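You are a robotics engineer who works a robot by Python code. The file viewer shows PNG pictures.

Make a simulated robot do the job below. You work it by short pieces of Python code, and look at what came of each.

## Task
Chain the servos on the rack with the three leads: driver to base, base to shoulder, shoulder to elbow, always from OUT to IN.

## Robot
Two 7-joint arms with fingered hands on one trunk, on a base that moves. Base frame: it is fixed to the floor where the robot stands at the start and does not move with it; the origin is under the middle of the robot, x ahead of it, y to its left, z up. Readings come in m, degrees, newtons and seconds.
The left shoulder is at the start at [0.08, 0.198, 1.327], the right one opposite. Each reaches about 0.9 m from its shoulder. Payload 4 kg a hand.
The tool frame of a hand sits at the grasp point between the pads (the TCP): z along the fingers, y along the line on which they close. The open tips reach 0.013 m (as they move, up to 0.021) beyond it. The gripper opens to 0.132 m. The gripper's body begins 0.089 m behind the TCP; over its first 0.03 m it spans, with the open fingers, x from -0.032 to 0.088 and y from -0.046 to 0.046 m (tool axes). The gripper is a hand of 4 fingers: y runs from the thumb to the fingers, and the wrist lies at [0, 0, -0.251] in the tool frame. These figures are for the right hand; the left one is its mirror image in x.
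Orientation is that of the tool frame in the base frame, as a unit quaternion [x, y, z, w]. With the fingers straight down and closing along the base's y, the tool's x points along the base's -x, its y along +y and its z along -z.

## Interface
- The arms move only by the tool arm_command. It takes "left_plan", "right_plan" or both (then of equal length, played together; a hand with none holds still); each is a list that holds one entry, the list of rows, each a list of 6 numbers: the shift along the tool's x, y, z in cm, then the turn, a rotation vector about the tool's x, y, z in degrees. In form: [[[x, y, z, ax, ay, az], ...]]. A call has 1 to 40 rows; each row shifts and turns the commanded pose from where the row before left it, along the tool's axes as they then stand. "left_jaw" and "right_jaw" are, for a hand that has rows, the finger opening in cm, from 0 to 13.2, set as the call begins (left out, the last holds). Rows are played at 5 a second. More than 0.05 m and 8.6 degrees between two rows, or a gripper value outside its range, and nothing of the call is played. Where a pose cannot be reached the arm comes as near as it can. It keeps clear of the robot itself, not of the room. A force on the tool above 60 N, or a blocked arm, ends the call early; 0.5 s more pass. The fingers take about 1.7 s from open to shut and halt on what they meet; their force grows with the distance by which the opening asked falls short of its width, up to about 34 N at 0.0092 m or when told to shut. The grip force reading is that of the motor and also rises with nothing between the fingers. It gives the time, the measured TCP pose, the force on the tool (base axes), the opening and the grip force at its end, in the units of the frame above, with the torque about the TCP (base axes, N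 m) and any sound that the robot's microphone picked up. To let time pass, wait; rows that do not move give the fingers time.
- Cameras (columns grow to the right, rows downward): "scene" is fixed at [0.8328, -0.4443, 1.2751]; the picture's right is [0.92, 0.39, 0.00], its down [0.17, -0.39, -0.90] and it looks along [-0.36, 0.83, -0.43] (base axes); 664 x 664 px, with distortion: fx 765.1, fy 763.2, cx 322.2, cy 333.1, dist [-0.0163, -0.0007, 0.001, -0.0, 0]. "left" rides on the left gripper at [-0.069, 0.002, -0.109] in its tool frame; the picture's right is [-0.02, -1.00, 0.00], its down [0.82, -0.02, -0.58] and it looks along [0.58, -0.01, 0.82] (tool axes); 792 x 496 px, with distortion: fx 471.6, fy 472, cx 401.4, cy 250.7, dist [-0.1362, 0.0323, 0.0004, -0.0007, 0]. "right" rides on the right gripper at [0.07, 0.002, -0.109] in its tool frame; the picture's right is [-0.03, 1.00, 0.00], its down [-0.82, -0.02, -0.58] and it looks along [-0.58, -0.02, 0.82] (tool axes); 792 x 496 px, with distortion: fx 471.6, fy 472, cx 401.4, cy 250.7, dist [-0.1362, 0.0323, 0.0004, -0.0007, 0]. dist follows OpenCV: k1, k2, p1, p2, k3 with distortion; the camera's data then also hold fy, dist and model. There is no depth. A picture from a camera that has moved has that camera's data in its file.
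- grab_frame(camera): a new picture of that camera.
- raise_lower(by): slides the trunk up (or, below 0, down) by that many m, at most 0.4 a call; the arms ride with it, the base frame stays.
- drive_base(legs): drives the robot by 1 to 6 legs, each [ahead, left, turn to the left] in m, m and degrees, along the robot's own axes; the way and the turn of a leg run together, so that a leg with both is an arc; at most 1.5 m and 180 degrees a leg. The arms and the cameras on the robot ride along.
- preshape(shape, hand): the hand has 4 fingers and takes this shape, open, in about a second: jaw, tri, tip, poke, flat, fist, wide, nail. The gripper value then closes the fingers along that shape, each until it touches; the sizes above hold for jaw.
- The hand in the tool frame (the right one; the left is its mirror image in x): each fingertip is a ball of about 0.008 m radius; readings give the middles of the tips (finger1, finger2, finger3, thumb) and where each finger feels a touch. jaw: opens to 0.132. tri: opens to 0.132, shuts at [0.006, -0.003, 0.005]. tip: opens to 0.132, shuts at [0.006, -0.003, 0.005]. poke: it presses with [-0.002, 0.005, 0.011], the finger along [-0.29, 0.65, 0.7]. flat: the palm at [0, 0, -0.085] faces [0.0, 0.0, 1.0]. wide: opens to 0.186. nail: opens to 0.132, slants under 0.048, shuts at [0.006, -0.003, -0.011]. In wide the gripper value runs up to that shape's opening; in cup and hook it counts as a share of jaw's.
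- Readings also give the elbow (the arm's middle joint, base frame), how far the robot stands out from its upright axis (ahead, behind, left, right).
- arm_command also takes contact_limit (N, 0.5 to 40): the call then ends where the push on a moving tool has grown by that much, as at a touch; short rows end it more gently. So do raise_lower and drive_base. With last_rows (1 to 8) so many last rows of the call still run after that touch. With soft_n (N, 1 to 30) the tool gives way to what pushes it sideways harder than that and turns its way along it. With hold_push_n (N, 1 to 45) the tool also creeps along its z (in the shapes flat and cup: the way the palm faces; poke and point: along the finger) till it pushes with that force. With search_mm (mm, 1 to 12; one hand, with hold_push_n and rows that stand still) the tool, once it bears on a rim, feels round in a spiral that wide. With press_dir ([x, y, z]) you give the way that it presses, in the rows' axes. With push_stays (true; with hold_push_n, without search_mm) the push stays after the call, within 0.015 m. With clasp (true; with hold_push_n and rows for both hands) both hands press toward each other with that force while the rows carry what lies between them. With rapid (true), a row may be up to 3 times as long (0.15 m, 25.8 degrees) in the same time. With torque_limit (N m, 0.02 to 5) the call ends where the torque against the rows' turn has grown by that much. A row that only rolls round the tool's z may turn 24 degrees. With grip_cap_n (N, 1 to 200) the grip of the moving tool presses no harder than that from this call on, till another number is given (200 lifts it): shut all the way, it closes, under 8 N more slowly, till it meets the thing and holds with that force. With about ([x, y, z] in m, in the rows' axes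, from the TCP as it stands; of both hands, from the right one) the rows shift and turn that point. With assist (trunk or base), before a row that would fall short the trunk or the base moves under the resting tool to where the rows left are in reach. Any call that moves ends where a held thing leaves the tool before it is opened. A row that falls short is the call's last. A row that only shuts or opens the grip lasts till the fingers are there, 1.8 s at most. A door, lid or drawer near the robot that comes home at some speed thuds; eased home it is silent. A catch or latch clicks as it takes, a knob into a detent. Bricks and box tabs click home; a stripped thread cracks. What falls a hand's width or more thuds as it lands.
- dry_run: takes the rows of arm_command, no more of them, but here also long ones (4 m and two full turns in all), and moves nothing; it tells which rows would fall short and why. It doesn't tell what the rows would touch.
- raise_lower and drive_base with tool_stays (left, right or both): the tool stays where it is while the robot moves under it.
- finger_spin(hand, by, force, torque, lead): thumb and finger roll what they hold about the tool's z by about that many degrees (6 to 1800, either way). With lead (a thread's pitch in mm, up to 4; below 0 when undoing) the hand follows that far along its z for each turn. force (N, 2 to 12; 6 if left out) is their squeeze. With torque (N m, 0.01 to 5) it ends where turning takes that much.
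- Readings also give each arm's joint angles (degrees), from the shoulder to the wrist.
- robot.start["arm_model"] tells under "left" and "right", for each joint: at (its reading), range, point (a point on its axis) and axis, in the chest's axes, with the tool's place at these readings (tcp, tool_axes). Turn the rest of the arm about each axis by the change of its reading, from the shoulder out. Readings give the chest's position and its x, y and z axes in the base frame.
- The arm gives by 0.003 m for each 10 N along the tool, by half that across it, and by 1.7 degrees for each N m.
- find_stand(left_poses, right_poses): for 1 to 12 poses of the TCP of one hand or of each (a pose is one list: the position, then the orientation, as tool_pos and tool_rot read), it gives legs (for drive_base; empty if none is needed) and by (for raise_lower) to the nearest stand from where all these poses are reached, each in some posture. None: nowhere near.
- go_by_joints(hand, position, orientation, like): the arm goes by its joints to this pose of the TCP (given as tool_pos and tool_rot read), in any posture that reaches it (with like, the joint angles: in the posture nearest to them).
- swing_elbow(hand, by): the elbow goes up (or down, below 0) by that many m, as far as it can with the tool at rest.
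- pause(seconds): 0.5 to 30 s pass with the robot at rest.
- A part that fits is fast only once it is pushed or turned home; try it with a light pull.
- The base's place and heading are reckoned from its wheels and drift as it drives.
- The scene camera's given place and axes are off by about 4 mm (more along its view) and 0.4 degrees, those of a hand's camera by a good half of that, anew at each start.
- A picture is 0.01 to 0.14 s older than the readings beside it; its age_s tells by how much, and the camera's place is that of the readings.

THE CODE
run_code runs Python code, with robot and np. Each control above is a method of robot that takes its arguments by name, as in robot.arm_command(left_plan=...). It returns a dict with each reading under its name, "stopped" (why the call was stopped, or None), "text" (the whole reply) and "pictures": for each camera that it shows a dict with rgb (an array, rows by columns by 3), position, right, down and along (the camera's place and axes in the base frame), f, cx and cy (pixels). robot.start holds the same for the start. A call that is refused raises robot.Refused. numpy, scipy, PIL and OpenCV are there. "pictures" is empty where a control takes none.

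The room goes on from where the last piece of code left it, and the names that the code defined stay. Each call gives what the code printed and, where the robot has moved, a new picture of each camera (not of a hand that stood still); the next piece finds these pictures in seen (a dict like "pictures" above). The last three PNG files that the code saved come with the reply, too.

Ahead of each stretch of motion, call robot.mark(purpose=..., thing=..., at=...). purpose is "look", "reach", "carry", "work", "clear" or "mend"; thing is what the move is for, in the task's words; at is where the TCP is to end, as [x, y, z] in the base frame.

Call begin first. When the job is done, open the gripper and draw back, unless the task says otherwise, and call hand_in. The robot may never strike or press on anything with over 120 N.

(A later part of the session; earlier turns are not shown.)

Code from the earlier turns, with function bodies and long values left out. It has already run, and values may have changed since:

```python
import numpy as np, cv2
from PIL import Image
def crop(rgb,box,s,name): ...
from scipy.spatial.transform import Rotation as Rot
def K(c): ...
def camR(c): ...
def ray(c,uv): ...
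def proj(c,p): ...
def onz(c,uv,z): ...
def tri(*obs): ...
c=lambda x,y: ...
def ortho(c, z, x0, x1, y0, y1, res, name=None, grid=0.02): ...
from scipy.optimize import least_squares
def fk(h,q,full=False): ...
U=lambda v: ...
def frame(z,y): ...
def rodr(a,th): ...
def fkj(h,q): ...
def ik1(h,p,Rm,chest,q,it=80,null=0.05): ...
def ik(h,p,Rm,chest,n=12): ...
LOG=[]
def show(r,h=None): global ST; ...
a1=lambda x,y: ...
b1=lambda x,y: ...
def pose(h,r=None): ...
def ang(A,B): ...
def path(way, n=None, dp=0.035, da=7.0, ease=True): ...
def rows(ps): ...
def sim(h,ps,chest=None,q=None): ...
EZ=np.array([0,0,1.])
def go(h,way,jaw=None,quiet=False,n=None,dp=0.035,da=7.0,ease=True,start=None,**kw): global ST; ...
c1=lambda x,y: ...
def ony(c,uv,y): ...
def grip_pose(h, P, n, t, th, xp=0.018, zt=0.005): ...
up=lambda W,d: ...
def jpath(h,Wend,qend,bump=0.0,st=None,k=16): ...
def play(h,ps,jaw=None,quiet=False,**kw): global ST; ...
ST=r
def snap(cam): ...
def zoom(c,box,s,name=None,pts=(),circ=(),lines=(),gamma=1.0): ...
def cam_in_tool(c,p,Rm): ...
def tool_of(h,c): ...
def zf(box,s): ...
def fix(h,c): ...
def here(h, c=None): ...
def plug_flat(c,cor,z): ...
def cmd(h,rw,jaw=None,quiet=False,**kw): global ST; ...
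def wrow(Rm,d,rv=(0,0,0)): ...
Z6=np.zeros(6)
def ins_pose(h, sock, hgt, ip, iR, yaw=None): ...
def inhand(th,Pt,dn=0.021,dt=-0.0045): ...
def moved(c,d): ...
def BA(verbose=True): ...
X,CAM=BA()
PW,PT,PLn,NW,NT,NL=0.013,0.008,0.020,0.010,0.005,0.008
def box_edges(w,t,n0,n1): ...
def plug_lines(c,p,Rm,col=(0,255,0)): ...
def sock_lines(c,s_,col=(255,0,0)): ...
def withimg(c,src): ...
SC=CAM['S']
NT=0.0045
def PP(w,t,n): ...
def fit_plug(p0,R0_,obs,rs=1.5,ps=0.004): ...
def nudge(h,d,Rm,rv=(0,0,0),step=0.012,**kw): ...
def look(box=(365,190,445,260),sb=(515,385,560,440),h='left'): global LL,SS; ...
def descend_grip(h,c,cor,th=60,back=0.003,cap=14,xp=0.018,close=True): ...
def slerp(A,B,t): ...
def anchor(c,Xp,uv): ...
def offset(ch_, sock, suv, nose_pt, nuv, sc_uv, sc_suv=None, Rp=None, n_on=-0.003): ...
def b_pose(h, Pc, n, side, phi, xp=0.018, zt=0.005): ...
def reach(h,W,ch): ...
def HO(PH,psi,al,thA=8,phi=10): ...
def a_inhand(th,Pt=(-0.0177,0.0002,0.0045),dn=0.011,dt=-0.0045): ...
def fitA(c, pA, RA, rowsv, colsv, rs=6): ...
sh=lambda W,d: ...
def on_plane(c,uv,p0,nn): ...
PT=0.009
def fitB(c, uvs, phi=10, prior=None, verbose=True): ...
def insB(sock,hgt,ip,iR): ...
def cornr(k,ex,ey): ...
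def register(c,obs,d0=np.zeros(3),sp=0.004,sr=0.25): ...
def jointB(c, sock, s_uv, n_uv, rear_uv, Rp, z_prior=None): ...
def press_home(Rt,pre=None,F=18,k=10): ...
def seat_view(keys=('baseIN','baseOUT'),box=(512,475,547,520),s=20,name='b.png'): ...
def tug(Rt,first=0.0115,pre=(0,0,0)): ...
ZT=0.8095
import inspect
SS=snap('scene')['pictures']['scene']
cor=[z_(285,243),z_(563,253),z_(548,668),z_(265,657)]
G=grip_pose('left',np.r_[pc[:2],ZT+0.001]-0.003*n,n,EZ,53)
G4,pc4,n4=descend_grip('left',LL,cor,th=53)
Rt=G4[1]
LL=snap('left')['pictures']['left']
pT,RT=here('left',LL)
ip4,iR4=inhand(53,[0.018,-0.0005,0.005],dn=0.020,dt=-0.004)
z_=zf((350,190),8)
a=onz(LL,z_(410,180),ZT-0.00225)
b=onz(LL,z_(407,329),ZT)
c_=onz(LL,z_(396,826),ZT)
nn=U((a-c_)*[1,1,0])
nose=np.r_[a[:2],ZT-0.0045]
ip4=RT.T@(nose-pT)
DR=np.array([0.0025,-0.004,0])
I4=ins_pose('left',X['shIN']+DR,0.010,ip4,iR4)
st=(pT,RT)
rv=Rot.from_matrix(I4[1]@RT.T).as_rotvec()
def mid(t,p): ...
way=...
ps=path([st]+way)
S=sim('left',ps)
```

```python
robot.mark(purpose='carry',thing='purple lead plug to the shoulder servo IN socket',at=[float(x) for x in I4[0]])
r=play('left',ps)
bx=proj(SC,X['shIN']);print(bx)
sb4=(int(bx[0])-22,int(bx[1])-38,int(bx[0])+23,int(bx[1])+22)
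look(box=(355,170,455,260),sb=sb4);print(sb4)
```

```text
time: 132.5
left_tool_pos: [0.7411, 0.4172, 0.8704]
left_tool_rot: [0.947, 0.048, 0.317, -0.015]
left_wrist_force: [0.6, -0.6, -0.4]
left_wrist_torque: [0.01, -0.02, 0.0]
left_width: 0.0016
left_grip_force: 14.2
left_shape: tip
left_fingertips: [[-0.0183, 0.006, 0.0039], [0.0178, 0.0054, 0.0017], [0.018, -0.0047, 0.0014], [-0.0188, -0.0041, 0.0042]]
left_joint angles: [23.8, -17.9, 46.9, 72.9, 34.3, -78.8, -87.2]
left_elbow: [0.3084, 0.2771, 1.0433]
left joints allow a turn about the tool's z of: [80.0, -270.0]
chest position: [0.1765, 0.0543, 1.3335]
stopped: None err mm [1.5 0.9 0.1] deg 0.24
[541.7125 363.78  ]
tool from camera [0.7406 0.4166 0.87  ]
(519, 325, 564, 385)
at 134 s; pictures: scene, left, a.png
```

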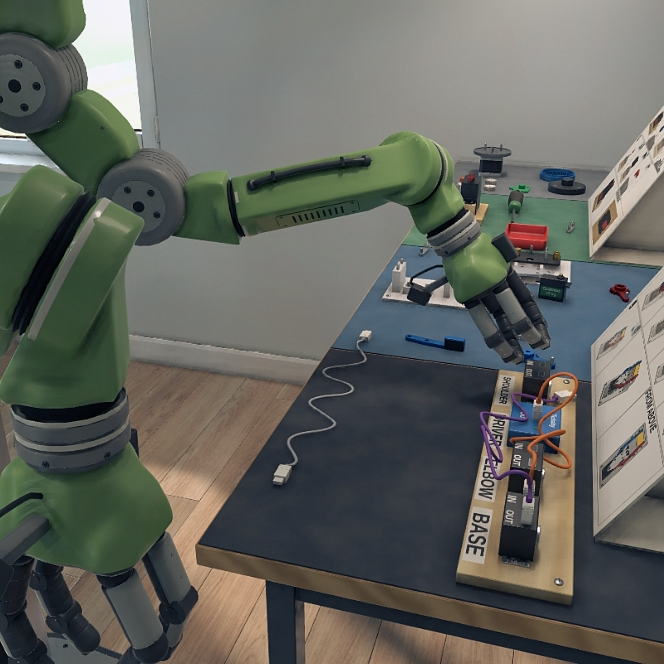

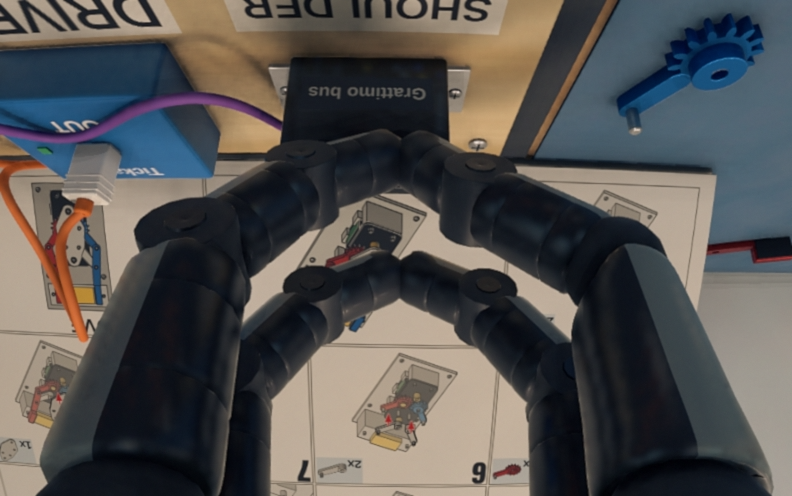

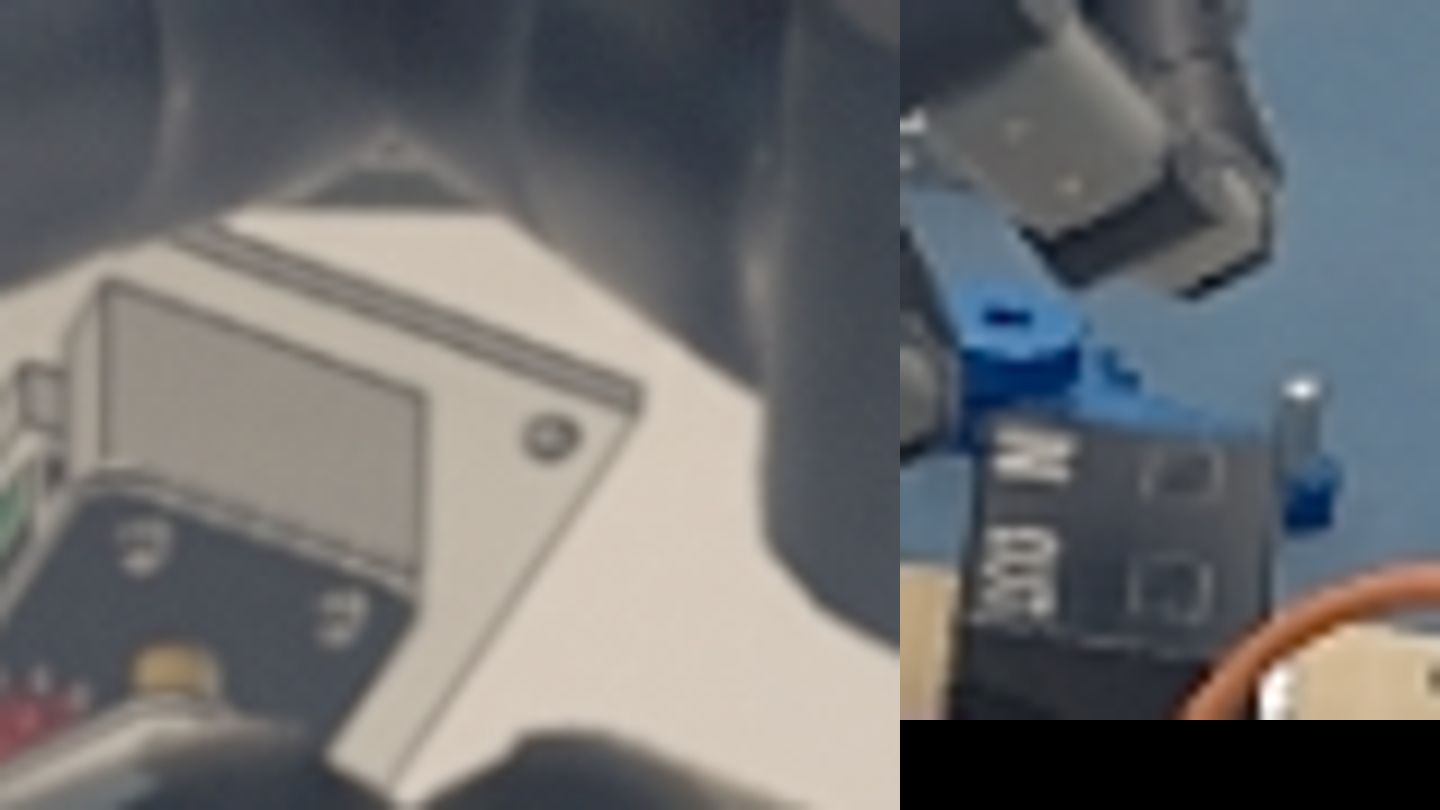

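```python
print(r['text'])
zoom(SS,(465,345,595,545),6,'a.png',gamma=0.8)
zoom(SS,(520,370,590,430),16,'b.png',gamma=0.8)
zoom(LL,(0,20,330,350),4,'c.png',gamma=0.7)
```

```text
time: 132.5
left_tool_pos: [0.7411, 0.4172, 0.8704]
left_tool_rot: [0.947, 0.048, 0.317, -0.015]
left_wrist_force: [0.6, -0.6, -0.4]
left_wrist_torque: [0.01, -0.02, 0.0]
left_width: 0.0016
left_grip_force: 14.2
left_shape: tip
left_fingertips: [[-0.0183, 0.006, 0.0039], [0.0178, 0.0054, 0.0017], [0.018, -0.0047, 0.0014], [-0.0188, -0.0041, 0.0042]]
left_joint angles: [23.8, -17.9, 46.9, 72.9, 34.3, -78.8, -87.2]
left_elbow: [0.3084, 0.2771, 1.0433]
right_tool_pos: [0.5797, -0.1846, 0.894]
right_tool_rot: [0.743, -0.668, 0.03, 0.026]
right_wrist_force: [0.8, -0.3, -0.4]
right_wrist_torque: [0.03, 0.0, -0.02]
right_width: 0.0248
right_grip_force: 0.0
right_shape: tip
right_fingertips: [[0.0176, 0.0197, 0.0055], [-0.0179, 0.0197, 0.005], [-0.0183, -0.0196, 0.0053], [0.0179, -0.02, 0.005]]
right_joint angles: [4.2, -33.9, 64.6, 80.5, 119.4, 142.7, -67.6]
right_elbow: [0.2793, -0.145, 1.0689]
left joints allow a turn about the tool's z of: [80.0, -270.0]
trunk travel left (down, up): [-0.74, 0.1]
robot x, y, heading: [0.1773, 0.055, 0.4]
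stands out: [0.598, 0.275, 0.411, 0.325]
chest position: [0.1765, 0.0543, 1.3335]
chest axes: [[1.0, 0.0056, -0.0015], [-0.0056, 1.0, -0.0003], [0.0015, 0.0003, 1.0]]
at 134 s; pictures: a.png, b.png, c.png
```

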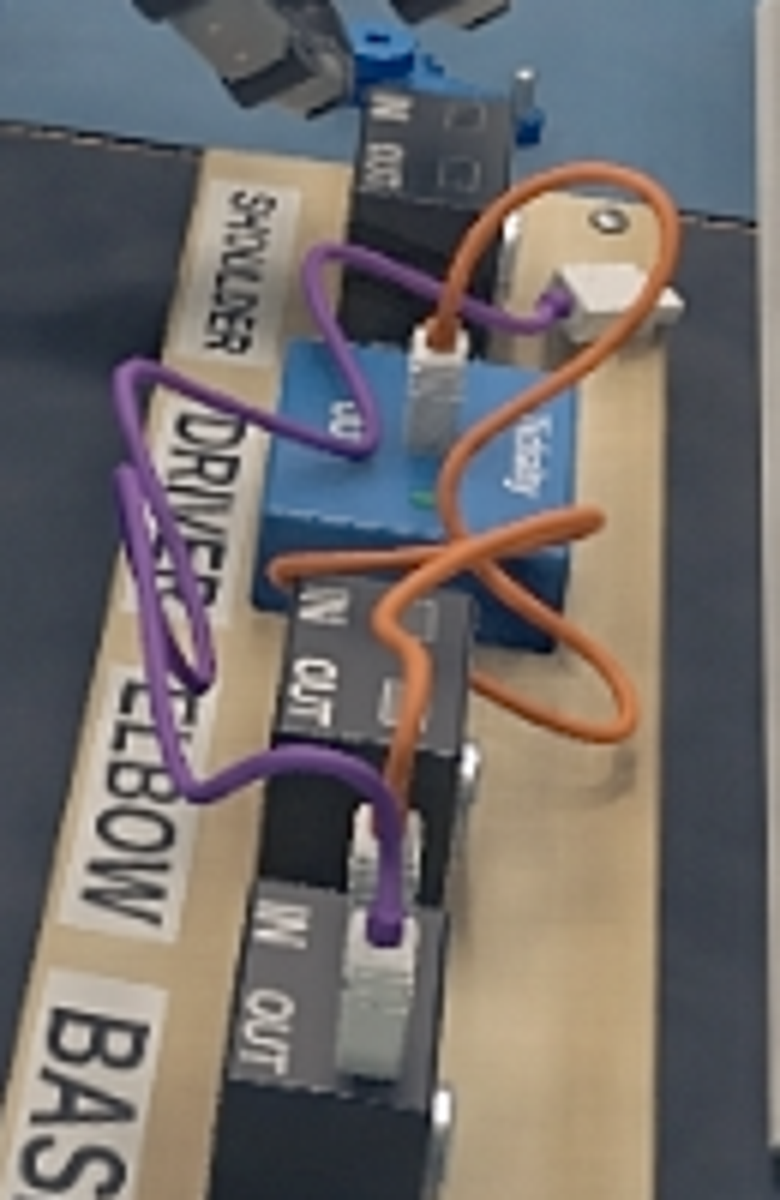

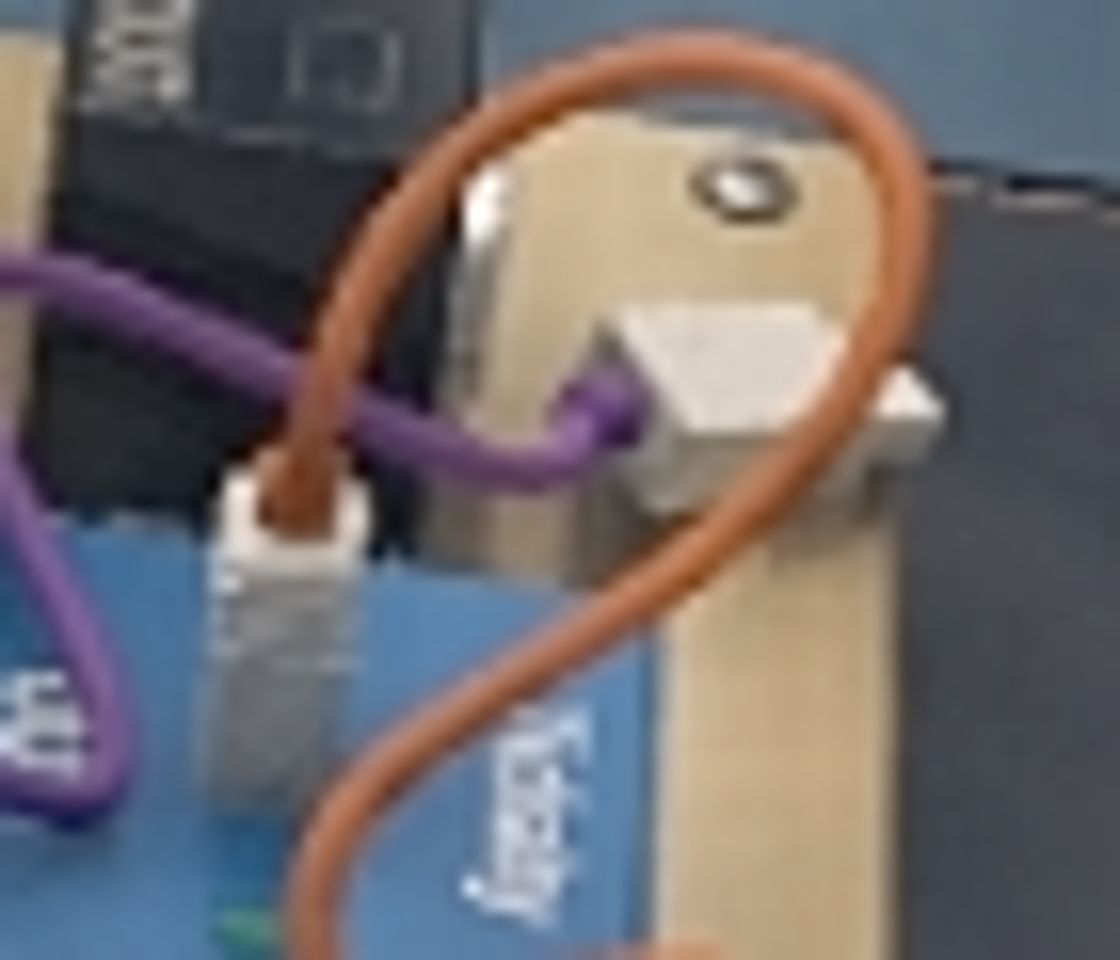

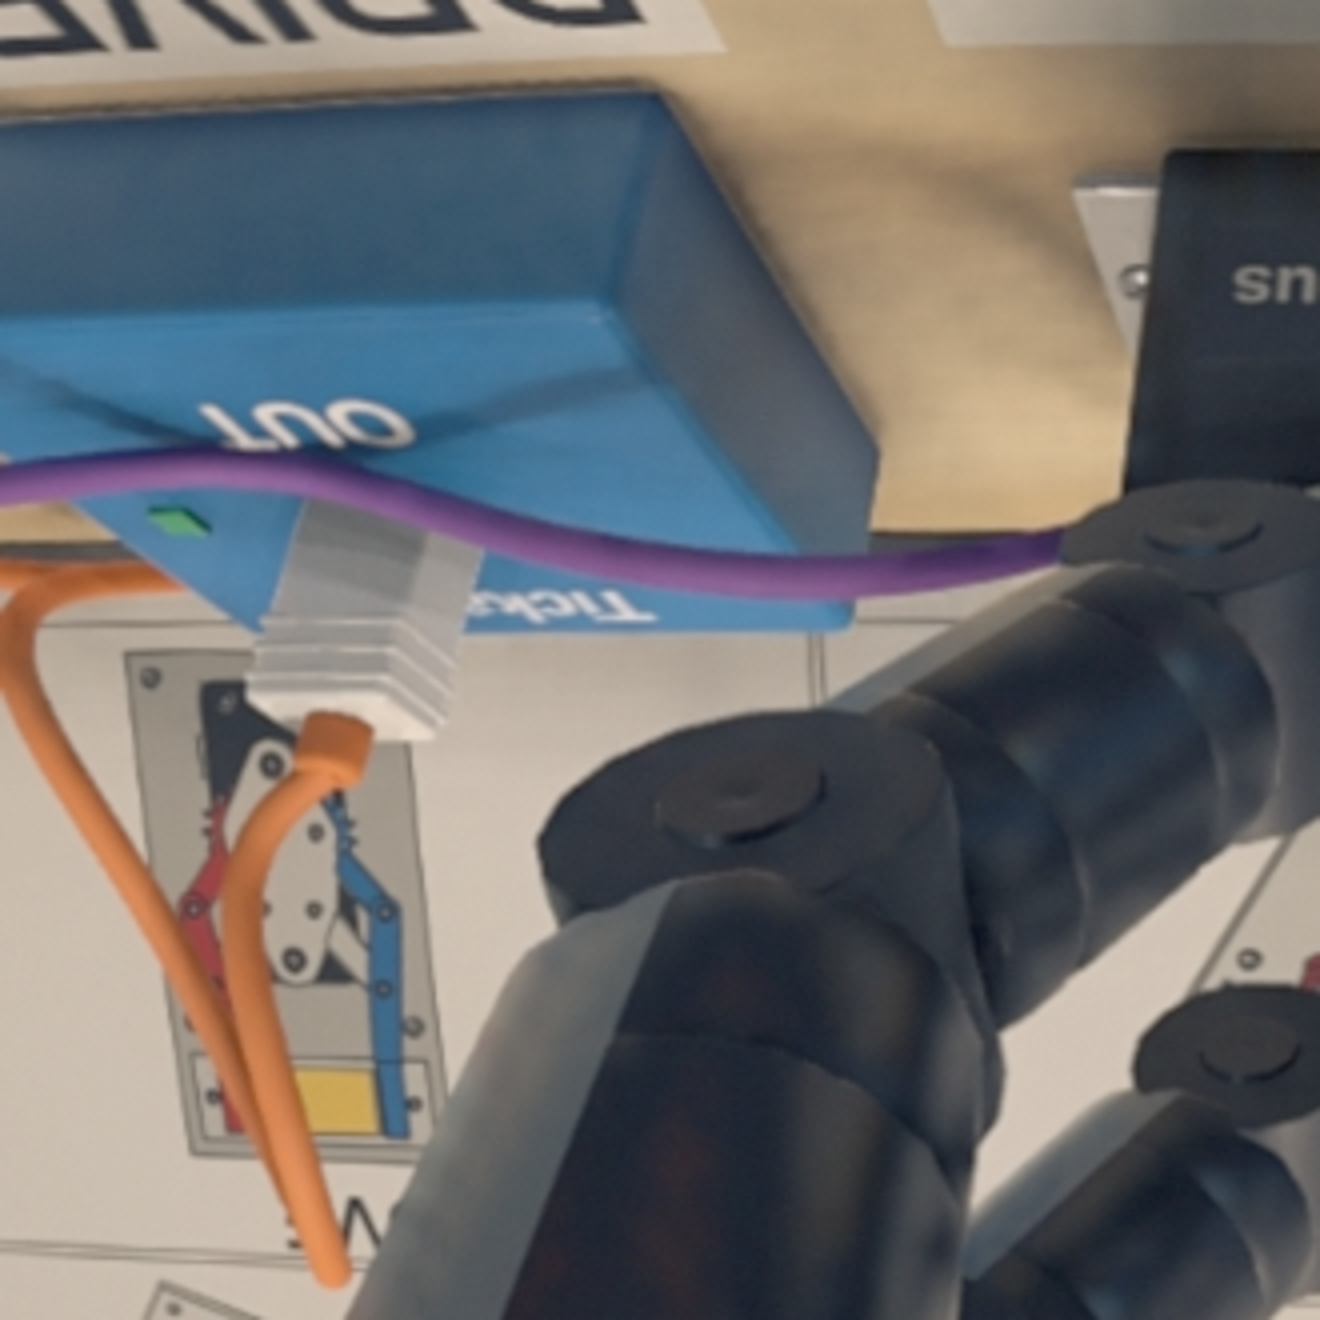

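```python
for l in LOG:
    for h in ('left','right'):
        t_=l.get(h+'_touch')
        if h+'_touch' in l['text']:
            p=np.array(l[h+'_tool_pos']);Rm=Rot.from_quat(l[h+'_tool_rot']).as_matrix();F=np.array(l[h+'_fingertips'])
            tl=[x for x in l['text'].split('\n') if x.startswith(h+'_touch')][0]
            print(l['time'],h,'g',l[h+'_grip_force'],'Pz',(p+F[1:3]@Rm.T)[:,2].round(4),'F',l.get(h+'_mean force'),F[1:3].tolist(),tl[len(h)+7:])
z_=zf((520,370),16)
for nm,uv in [('rearfar',(612,305)),('rearnear',(682,432)),('frontfar',(815,303))]:
    print(nm,onz(SC,z_(*uv),0.8215))
print('bottom rear near',onz(SC,z_(660,512),0.8125),'screw',onz(SC,z_(745,187),0.8134))
print('board back edge',onz(SC,z_(893,600),0.8125),onz(SC,z_(893,900),0.8125))
```

```text
one [[0.0177, 0.0204, 0.0053], [0.0179, -0.0199, 0.0053]]  [-, [0.0235, 0.0208, 0.0134], -, -]
21.2 left g 13.7 Pz [0.8088 0.8095] F [-0.39, 0.02, 1.03] [[0.0178, 0.0119, 0.0056], [0.0176, -0.0126, 0.0045]]  [-, [0.0189, 0.0053, 0.0042], [0.0186, -0.0067, 0.0047], -]
22.8 left g 13.5 Pz [0.8559 0.856 ] F None [[0.0179, 0.011, 0.0052], [0.018, -0.0121, 0.0049]]  [-, [0.0181, 0.0057, 0.0062], [0.0177, -0.007, 0.005], -]
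27.2 left g 13.9 Pz [0.8894 0.8898] F None [[0.0179, 0.011, 0.0052], [0.018, -0.0121, 0.0049]]  [-, [0.0185, 0.0063, 0.0046], [0.0181, -0.0066, 0.005], -]
28.5 left g 14.2 Pz [0.8604 0.8607] F None [[0.0179, 0.011, 0.0052], [0.018, -0.0121, 0.0049]]  [-, [0.0181, 0.0062, 0.0047], [0.0176, -0.0075, 0.0051], -]
30.0 left g 14.1 Pz [0.8552 0.8564] F None [[0.0179, 0.011, 0.0052], [0.0185, -0.012, 0.0041]]  [-, [0.0192, 0.0056, 0.0046], [0.018, -0.0077, 0.0042], -]
32.5 left g 13.4 Pz [0.8546 0.8542] F None [[0.0182, 0.0112, 0.0036], [0.0185, -0.012, 0.0041]]  [-, [0.0182, 0.0063, 0.004], [0.0181, -0.0073, 0.0033], -]
34.4 left g 20.3 Pz [0.8514 0.851 ] F [-3.83, 0.15, 8.7] [[0.0182, 0.0112, 0.0036], [0.0185, -0.012, 0.0041]]  [-, [0.0174, 0.0057, 0.0044], [0.018, -0.0071, 0.0039], -]
35.9 left g 24.8 Pz [0.8474 0.847 ] F [-2.81, 0.76, 13.06] [[0.0182, 0.0112, 0.0036], [0.0185, -0.012, 0.0041]]  [-, [0.0177, 0.0063, 0.0045], [0.0179, -0.0075, 0.0041], -]
36.8 left g 24.7 Pz [0.8479 0.8475] F [-2.25, 1.31, 0.09] [[0.0182, 0.0112, 0.0036], [0.0185, -0.012, 0.0041]]  [-, [0.0179, 0.0061, 0.0035], [0.0178, -0.0068, 0.0035], -]
37.6 left g 25.3 Pz [0.8486 0.8481] F [-1.82, -0.24, -0.24] [[0.0182, 0.0112, 0.0036], [0.0185, -0.012, 0.0041]]  [-, [0.018, 0.0064, 0.0044], [0.0185, -0.0068, 0.0031], -]
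38.7 left g 25.2 Pz [0.8493 0.8488] F None [[0.0182, 0.0112, 0.0036], [0.0185, -0.012, 0.0041]]  [-, [0.0179, 0.0062, 0.004], [0.018, -0.0069, 0.0036], -]
39.8 left g 0.0 Pz [0.8473 0.8486] F [-1.29, 0.27, -0.92] [[0.0175, 0.0223, 0.0061], [0.0187, -0.0227, 0.005]]  [[-0.0133, 0.0198, 0.0134], -, -, -]
50.4 left g 14.4 Pz [0.809  0.8088] F [0.23, -0.17, 1.8] [[0.0179, 0.0125, 0.005], [0.0181, -0.012, 0.0048]]  [-, [0.0198, 0.0077, 0.006], [0.0181, -0.0062, 0.0047], -]
54.9 left g 13.8 Pz [0.8782 0.8785] F None [[0.0179, 0.0125, 0.005], [0.0186, -0.0114, 0.0051]]  [-, [0.0174, 0.0068, 0.0052], [0.0177, -0.0057, 0.0051], -]
55.7 left g 14.3 Pz [0.8694 0.8697] F None [[0.0179, 0.0125, 0.005], [0.0186, -0.0114, 0.0051]]  [-, [0.0174, 0.0073, 0.0046], [0.0184, -0.0052, 0.0045], -]
57.6 left g 13.9 Pz [0.8647 0.8649] F None [[0.0179, 0.0125, 0.005], [0.0186, -0.0114, 0.0051]]  [-, [0.0187, 0.0071, 0.0045], [0.0186, -0.006, 0.0052], -]
60.4 left g 25.1 Pz [0.858  0.8567] F [-2.49, 2.79, 14.59] [[0.0188, 0.0093, 0.0037], [0.0182, -0.0118, 0.0047]]  [-, [0.0191, 0.0054, 0.0038], [0.0185, -0.0073, 0.0035], -]
62.0 left g 24.6 Pz [0.86  0.861] F [1.06, 0.64, 0.41] [[0.0181, 0.0114, 0.0056], [0.018, -0.0108, 0.0044]]  [-, [0.0188, 0.0062, 0.0046], [0.0189, -0.0074, 0.0042], -]
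74.5 right g 14.4 Pz [0.8101 0.8109] F [-0.23, -0.31, 2.13] [[-0.0176, 0.012, 0.0047], [-0.0178, -0.0115, 0.0038]]  [-, [-0.0192, 0.0065, 0.0062], [-0.0185, -0.0071, 0.0053], -]
77.4 right g 14.2 Pz [0.8993 0.9003] F None [[-0.0176, 0.012, 0.0047], [-0.0178, -0.0115, 0.0038]]  [-, [-0.0178, 0.0064, 0.006], [-0.0173, -0.0069, 0.0065], -]
80.1 right g 14.0 Pz [0.8982 0.8992] F None [[-0.0176, 0.012, 0.0047], [-0.0178, -0.0115, 0.0038]]  [-, [-0.0187, 0.0062, 0.0062], [-0.0186, -0.0069, 0.0055], -]
81.0 right g 14.3 Pz [0.8981 0.8991] F None [[-0.0176, 0.012, 0.0047], [-0.0178, -0.0115, 0.0038]]  [-, [-0.0186, 0.0055, 0.0058], [-0.0184, -0.007, 0.005], -]
81.9 right g 13.5 Pz [0.8981 0.8991] F None [[-0.0176, 0.012, 0.0047], [-0.0178, -0.0115, 0.0038]]  [-, [-0.0191, 0.0054, 0.0063], [-0.0187, -0.0065, 0.0042], -]
83.5 left g 14.0 Pz [0.909  0.8936] F [0.13, -0.08, -0.23] [[0.0185, 0.0087, 0.0052], [0.0177, -0.0095, 0.0049]]  [-, [0.0177, 0.0034, 0.0051], [0.0184, -0.0049, 0.0062], -]
83.5 right g 13.7 Pz [0.8983 0.8993] F [0.0, -0.05, 0.12] [[-0.0176, 0.012, 0.0047], [-0.0178, -0.0115, 0.0038]]  [-, [-0.0186, 0.006, 0.0049], [-0.0189, -0.0068, 0.0048], -]
84.5 left g 14.7 Pz [0.9093 0.8939] F [0.04, -0.14, -0.56] [[0.0185, 0.0087, 0.0052], [0.0177, -0.0095, 0.0049]]  [-, [0.0181, 0.0043, 0.0051], [0.0188, -0.0051, 0.0047], -]
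89.5 left g 13.7 Pz [0.8824 0.8817] F None [[0.0185, 0.0087, 0.0052], [0.0177, -0.0095, 0.0049]]  [-, [0.0181, 0.0033, 0.0047], [0.0182, -0.0051, 0.0056], -]
90.3 left g 14.3 Pz [0.8726 0.8722] F None [[0.0185, 0.0087, 0.0052], [0.0177, -0.0095, 0.0049]]  [-, [0.0177, 0.0049, 0.0049], [0.018, -0.0053, 0.0051], -]
92.6 left g 13.8 Pz [0.8665 0.8661] F None [[0.0185, 0.0087, 0.0052], [0.0177, -0.0095, 0.0049]]  [-, [0.0171, 0.0038, 0.0041], [0.0174, -0.0051, 0.0049], -]
95.2 left g 24.7 Pz [0.8593 0.8589] F [-2.74, -0.41, 14.69] [[0.0176, 0.0094, 0.0046], [0.0181, -0.0087, 0.004]]  [-, [0.0182, 0.004, 0.0044], [0.018, -0.0057, 0.0048], -]
96.8 left g 25.1 Pz [0.8647 0.8629] F [0.05, -0.66, -0.37] [[0.0178, 0.0089, 0.0043], [0.0185, -0.0087, 0.0052]]  [-, [0.0176, 0.0036, 0.0057], [0.0178, -0.0049, 0.0056], -]
98.5 left g 25.5 Pz [0.8647 0.8629] F [0.57, -0.35, -2.57] [[0.0178, 0.0089, 0.0043], [0.0185, -0.0087, 0.0052]]  [-, [0.0192, 0.0039, 0.0047], [0.0173, -0.0052, 0.0052], -]
101.0 left g 25.1 Pz [0.8605 0.8595] F [-3.33, -0.1, 14.39] [[0.0177, 0.0092, 0.0042], [0.0184, -0.0093, 0.0042]]  [-, [0.0181, 0.0038, 0.0042], [0.0174, -0.0054, 0.0051], -]
102.5 left g 24.6 Pz [0.8613 0.8595] F [-1.76, -0.71, 6.12] [[0.0177, 0.0092, 0.0042], [0.0186, -0.0094, 0.0049]]  [-, [0.0186, 0.004, 0.0041], [0.0177, -0.0045, 0.005], -]
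103.4 left g 24.9 Pz [0.8616 0.8599] F [-0.28, -0.52, 3.03] [[0.0177, 0.0092, 0.0042], [0.0186, -0.0094, 0.0049]]  [-, [0.0183, 0.004, 0.0041], [0.0178, -0.0048, 0.0051], -]
104.4 left g 25.1 Pz [0.8611 0.8605] F [0.97, -1.54, -2.0] [[0.0183, 0.0091, 0.0052], [0.0186, -0.0094, 0.0049]]  [-, [0.0175, 0.0042, 0.0048], [0.0179, -0.0051, 0.0051], -]
105.3 left g 24.5 Pz [0.8615 0.861 ] F [1.77, -1.35, -4.48] [[0.0183, 0.0091, 0.0052], [0.0186, -0.0094, 0.0049]]  [-, [0.0177, 0.0045, 0.0054], [0.0177, -0.0054, 0.0054], -]
106.0 left g 25.2 Pz [0.8616 0.8611] F [0.52, 0.06, -4.51] [[0.0183, 0.0091, 0.0052], [0.0186, -0.0094, 0.0049]]  [-, [0.0178, 0.0036, 0.0047], [0.0184, -0.0054, 0.0053], -]
106.7 left g 24.7 Pz [0.8613 0.8608] F [0.64, 0.34, -7.47] [[0.0183, 0.0091, 0.0052], [0.0186, -0.0094, 0.0049]]  [-, [0.0185, 0.0039, 0.0047], [0.0182, -0.0047, 0.0044], -]
107.6 left g 25.3 Pz [0.8638 0.8633] F [0.28, 0.01, -8.34] [[0.0183, 0.0091, 0.0052], [0.0186, -0.0094, 0.0049]]  [-, [0.0176, 0.0043, 0.0048], [0.0182, -0.0049, 0.005], -]
108.3 left g 25.2 Pz [0.8649 0.8644] F [-0.21, 0.31, -8.23] [[0.0183, 0.0091, 0.0052], [0.0186, -0.0094, 0.0049]]  [-, [0.0181, 0.0041, 0.0045], [0.018, -0.0047, 0.0055], -]
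109.2 left g 24.9 Pz [0.8687 0.8681] F [-0.63, 0.01, -0.5] [[0.0183, 0.0091, 0.0052], [0.0186, -0.0094, 0.0049]]  [-, [0.0183, 0.0036, 0.0037], [0.0183, -0.0045, 0.0045], -]
110.8 left g 24.9 Pz [0.8659 0.8654] F None [[0.0183, 0.0091, 0.0052], [0.0186, -0.0094, 0.0049]]  [-, [0.0178, 0.0041, 0.0049], [0.0177, -0.005, 0.0049], -]
113.4 left g 25.3 Pz [0.8614 0.8602] F [-2.24, 0.55, 15.33] [[0.018, 0.0089, 0.0038], [0.0179, -0.0081, 0.0041]]  [-, [0.018, 0.0044, 0.0035], [0.0181, -0.005, 0.0044], -]
115.3 left g 25.0 Pz [0.8606 0.86  ] F [1.81, -1.6, -1.76] [[0.0175, 0.0093, 0.0053], [0.0174, -0.0093, 0.0051]]  [-, [0.0177, 0.0046, 0.0051], [0.0175, -0.005, 0.0051], -]
128.6 left g 15.0 Pz [0.8095 0.8087] F [-0.36, 0.06, 1.79] [[0.0182, 0.0113, 0.0038], [0.0183, -0.0114, 0.0051]]  [-, [0.0194, 0.0071, 0.0052], [0.0192, -0.0063, 0.0051], -]
rearfar [0.7808 0.4176 0.8215]
rearnear [0.7881 0.3999 0.8215]
frontfar [0.7949 0.4238 0.8215]
bottom rear near [0.7872 0.4034 0.8125] screw [0.7869 0.4561 0.8134]
board back edge [0.8048 0.3968 0.8125] [0.8095 0.354  0.8125]
at 134 s; pictures: none, as the robot has not moved
```

```python
fr=[snap('scene')['pictures']['scene']['rgb'].astype(float) for k in range(6)]
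SA=dict(SS);SA['rgb']=np.clip(np.mean(fr,0),0,255).astype(np.uint8)
zoom(SA,(545,380,585,412),28,'b.png',gamma=1.0)
S0=robot.start['pictures']['scene']
zoom(S0,(250,300,600,600),4,'a.png',gamma=0.8)
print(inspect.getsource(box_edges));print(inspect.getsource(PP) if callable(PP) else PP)
```

```text
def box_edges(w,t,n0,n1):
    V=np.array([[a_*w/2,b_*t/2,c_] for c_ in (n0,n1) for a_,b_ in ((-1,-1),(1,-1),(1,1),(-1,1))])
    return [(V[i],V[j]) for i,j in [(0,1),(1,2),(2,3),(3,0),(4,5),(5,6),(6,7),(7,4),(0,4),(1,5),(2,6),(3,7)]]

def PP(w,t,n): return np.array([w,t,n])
at 135 s; pictures: b.png, a.png
```

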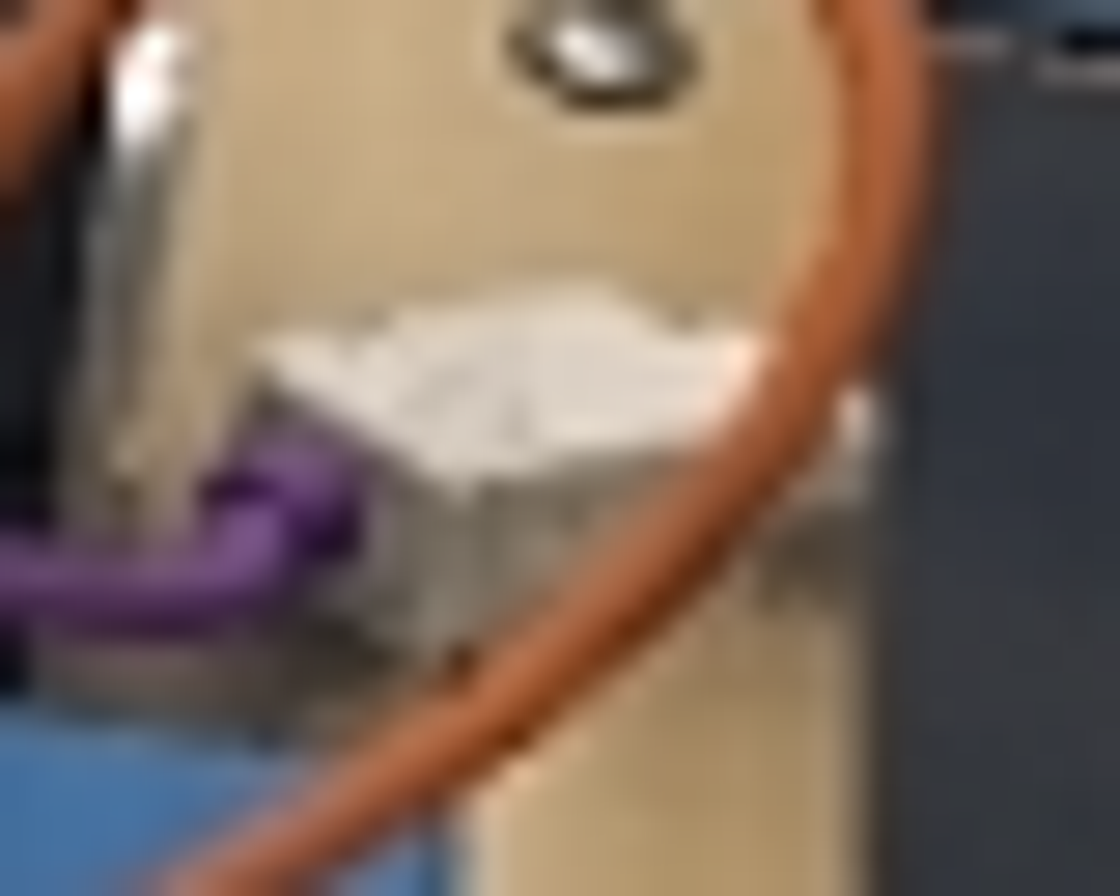

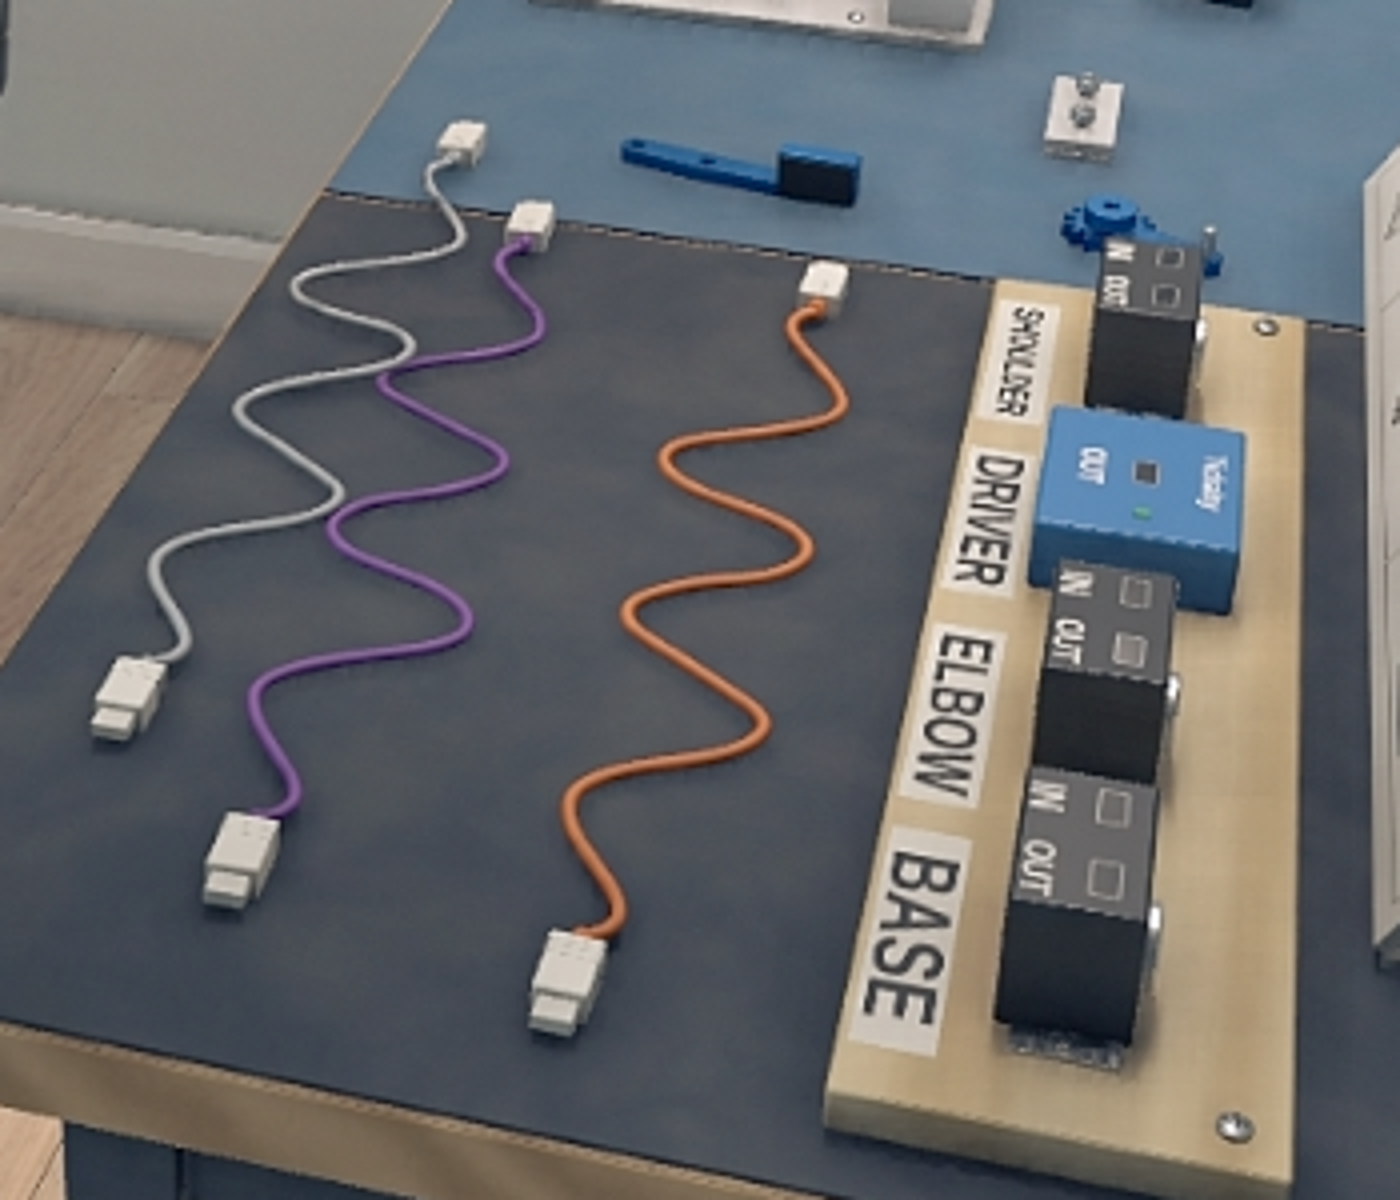

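```python
fr=[snap('scene')['pictures']['scene']['rgb'].astype(float) for k in range(4)]
SA=dict(SS);SA['rgb']=np.clip(np.mean(fr,0),0,255).astype(np.uint8)
z_=zf((545,380),28)
def flatR(yaw):
    n=np.array([np.cos(yaw),np.sin(yaw),0]);return np.array([np.cross(EZ,n),EZ,n]).T
obs=[(PP(PW/2,PT/2,-NL-PLn),z_(245,350)),(PP(-PW/2,PT/2,-NL-PLn),z_(455,492)),(PP(PW/2,PT/2,-NL),z_(600,288)),(PP(-NW/2,NT/2,0),z_(880,420))]
ZB=0.8125
def f(x):
    p=np.array([x[0],x[1],ZB+0.0045]);Rm=flatR(x[2]);return np.concatenate([proj(SC,p+Rm@a)-uv for a,uv in obs])
s_=least_squares(f,[0.80,0.42,0.6],x_scale=[1e-3,1e-3,1e-2]);print(s_.x[:2],np.degrees(s_.x[2]),s_.fun.round(1))
pD=np.array([*s_.x[:2],ZB+0.0045]);RD=flatR(s_.x[2]);print('centre',pD+RD@PP(0,0,-0.018))
zoom(SA,(545,380,585,412),28,'b.png',lines=plug_lines(SC,pD,RD))
zoom(SA,(465,345,625,545),6,'a.png',gamma=0.8)
LL=snap('left')['pictures']['left'];Image.fromarray(LL['rgb']).resize((1584,992),Image.LANCZOS).save('c.png')
```

```text
[0.8001 0.4214] 48.588435160243684 [-0.5  0.8 -0.6  0.6 -0.2 -0.6  1.3 -0.9]
centre [0.7881 0.4079 0.817 ]
at 135 s; pictures: b.png, a.png, c.png
```

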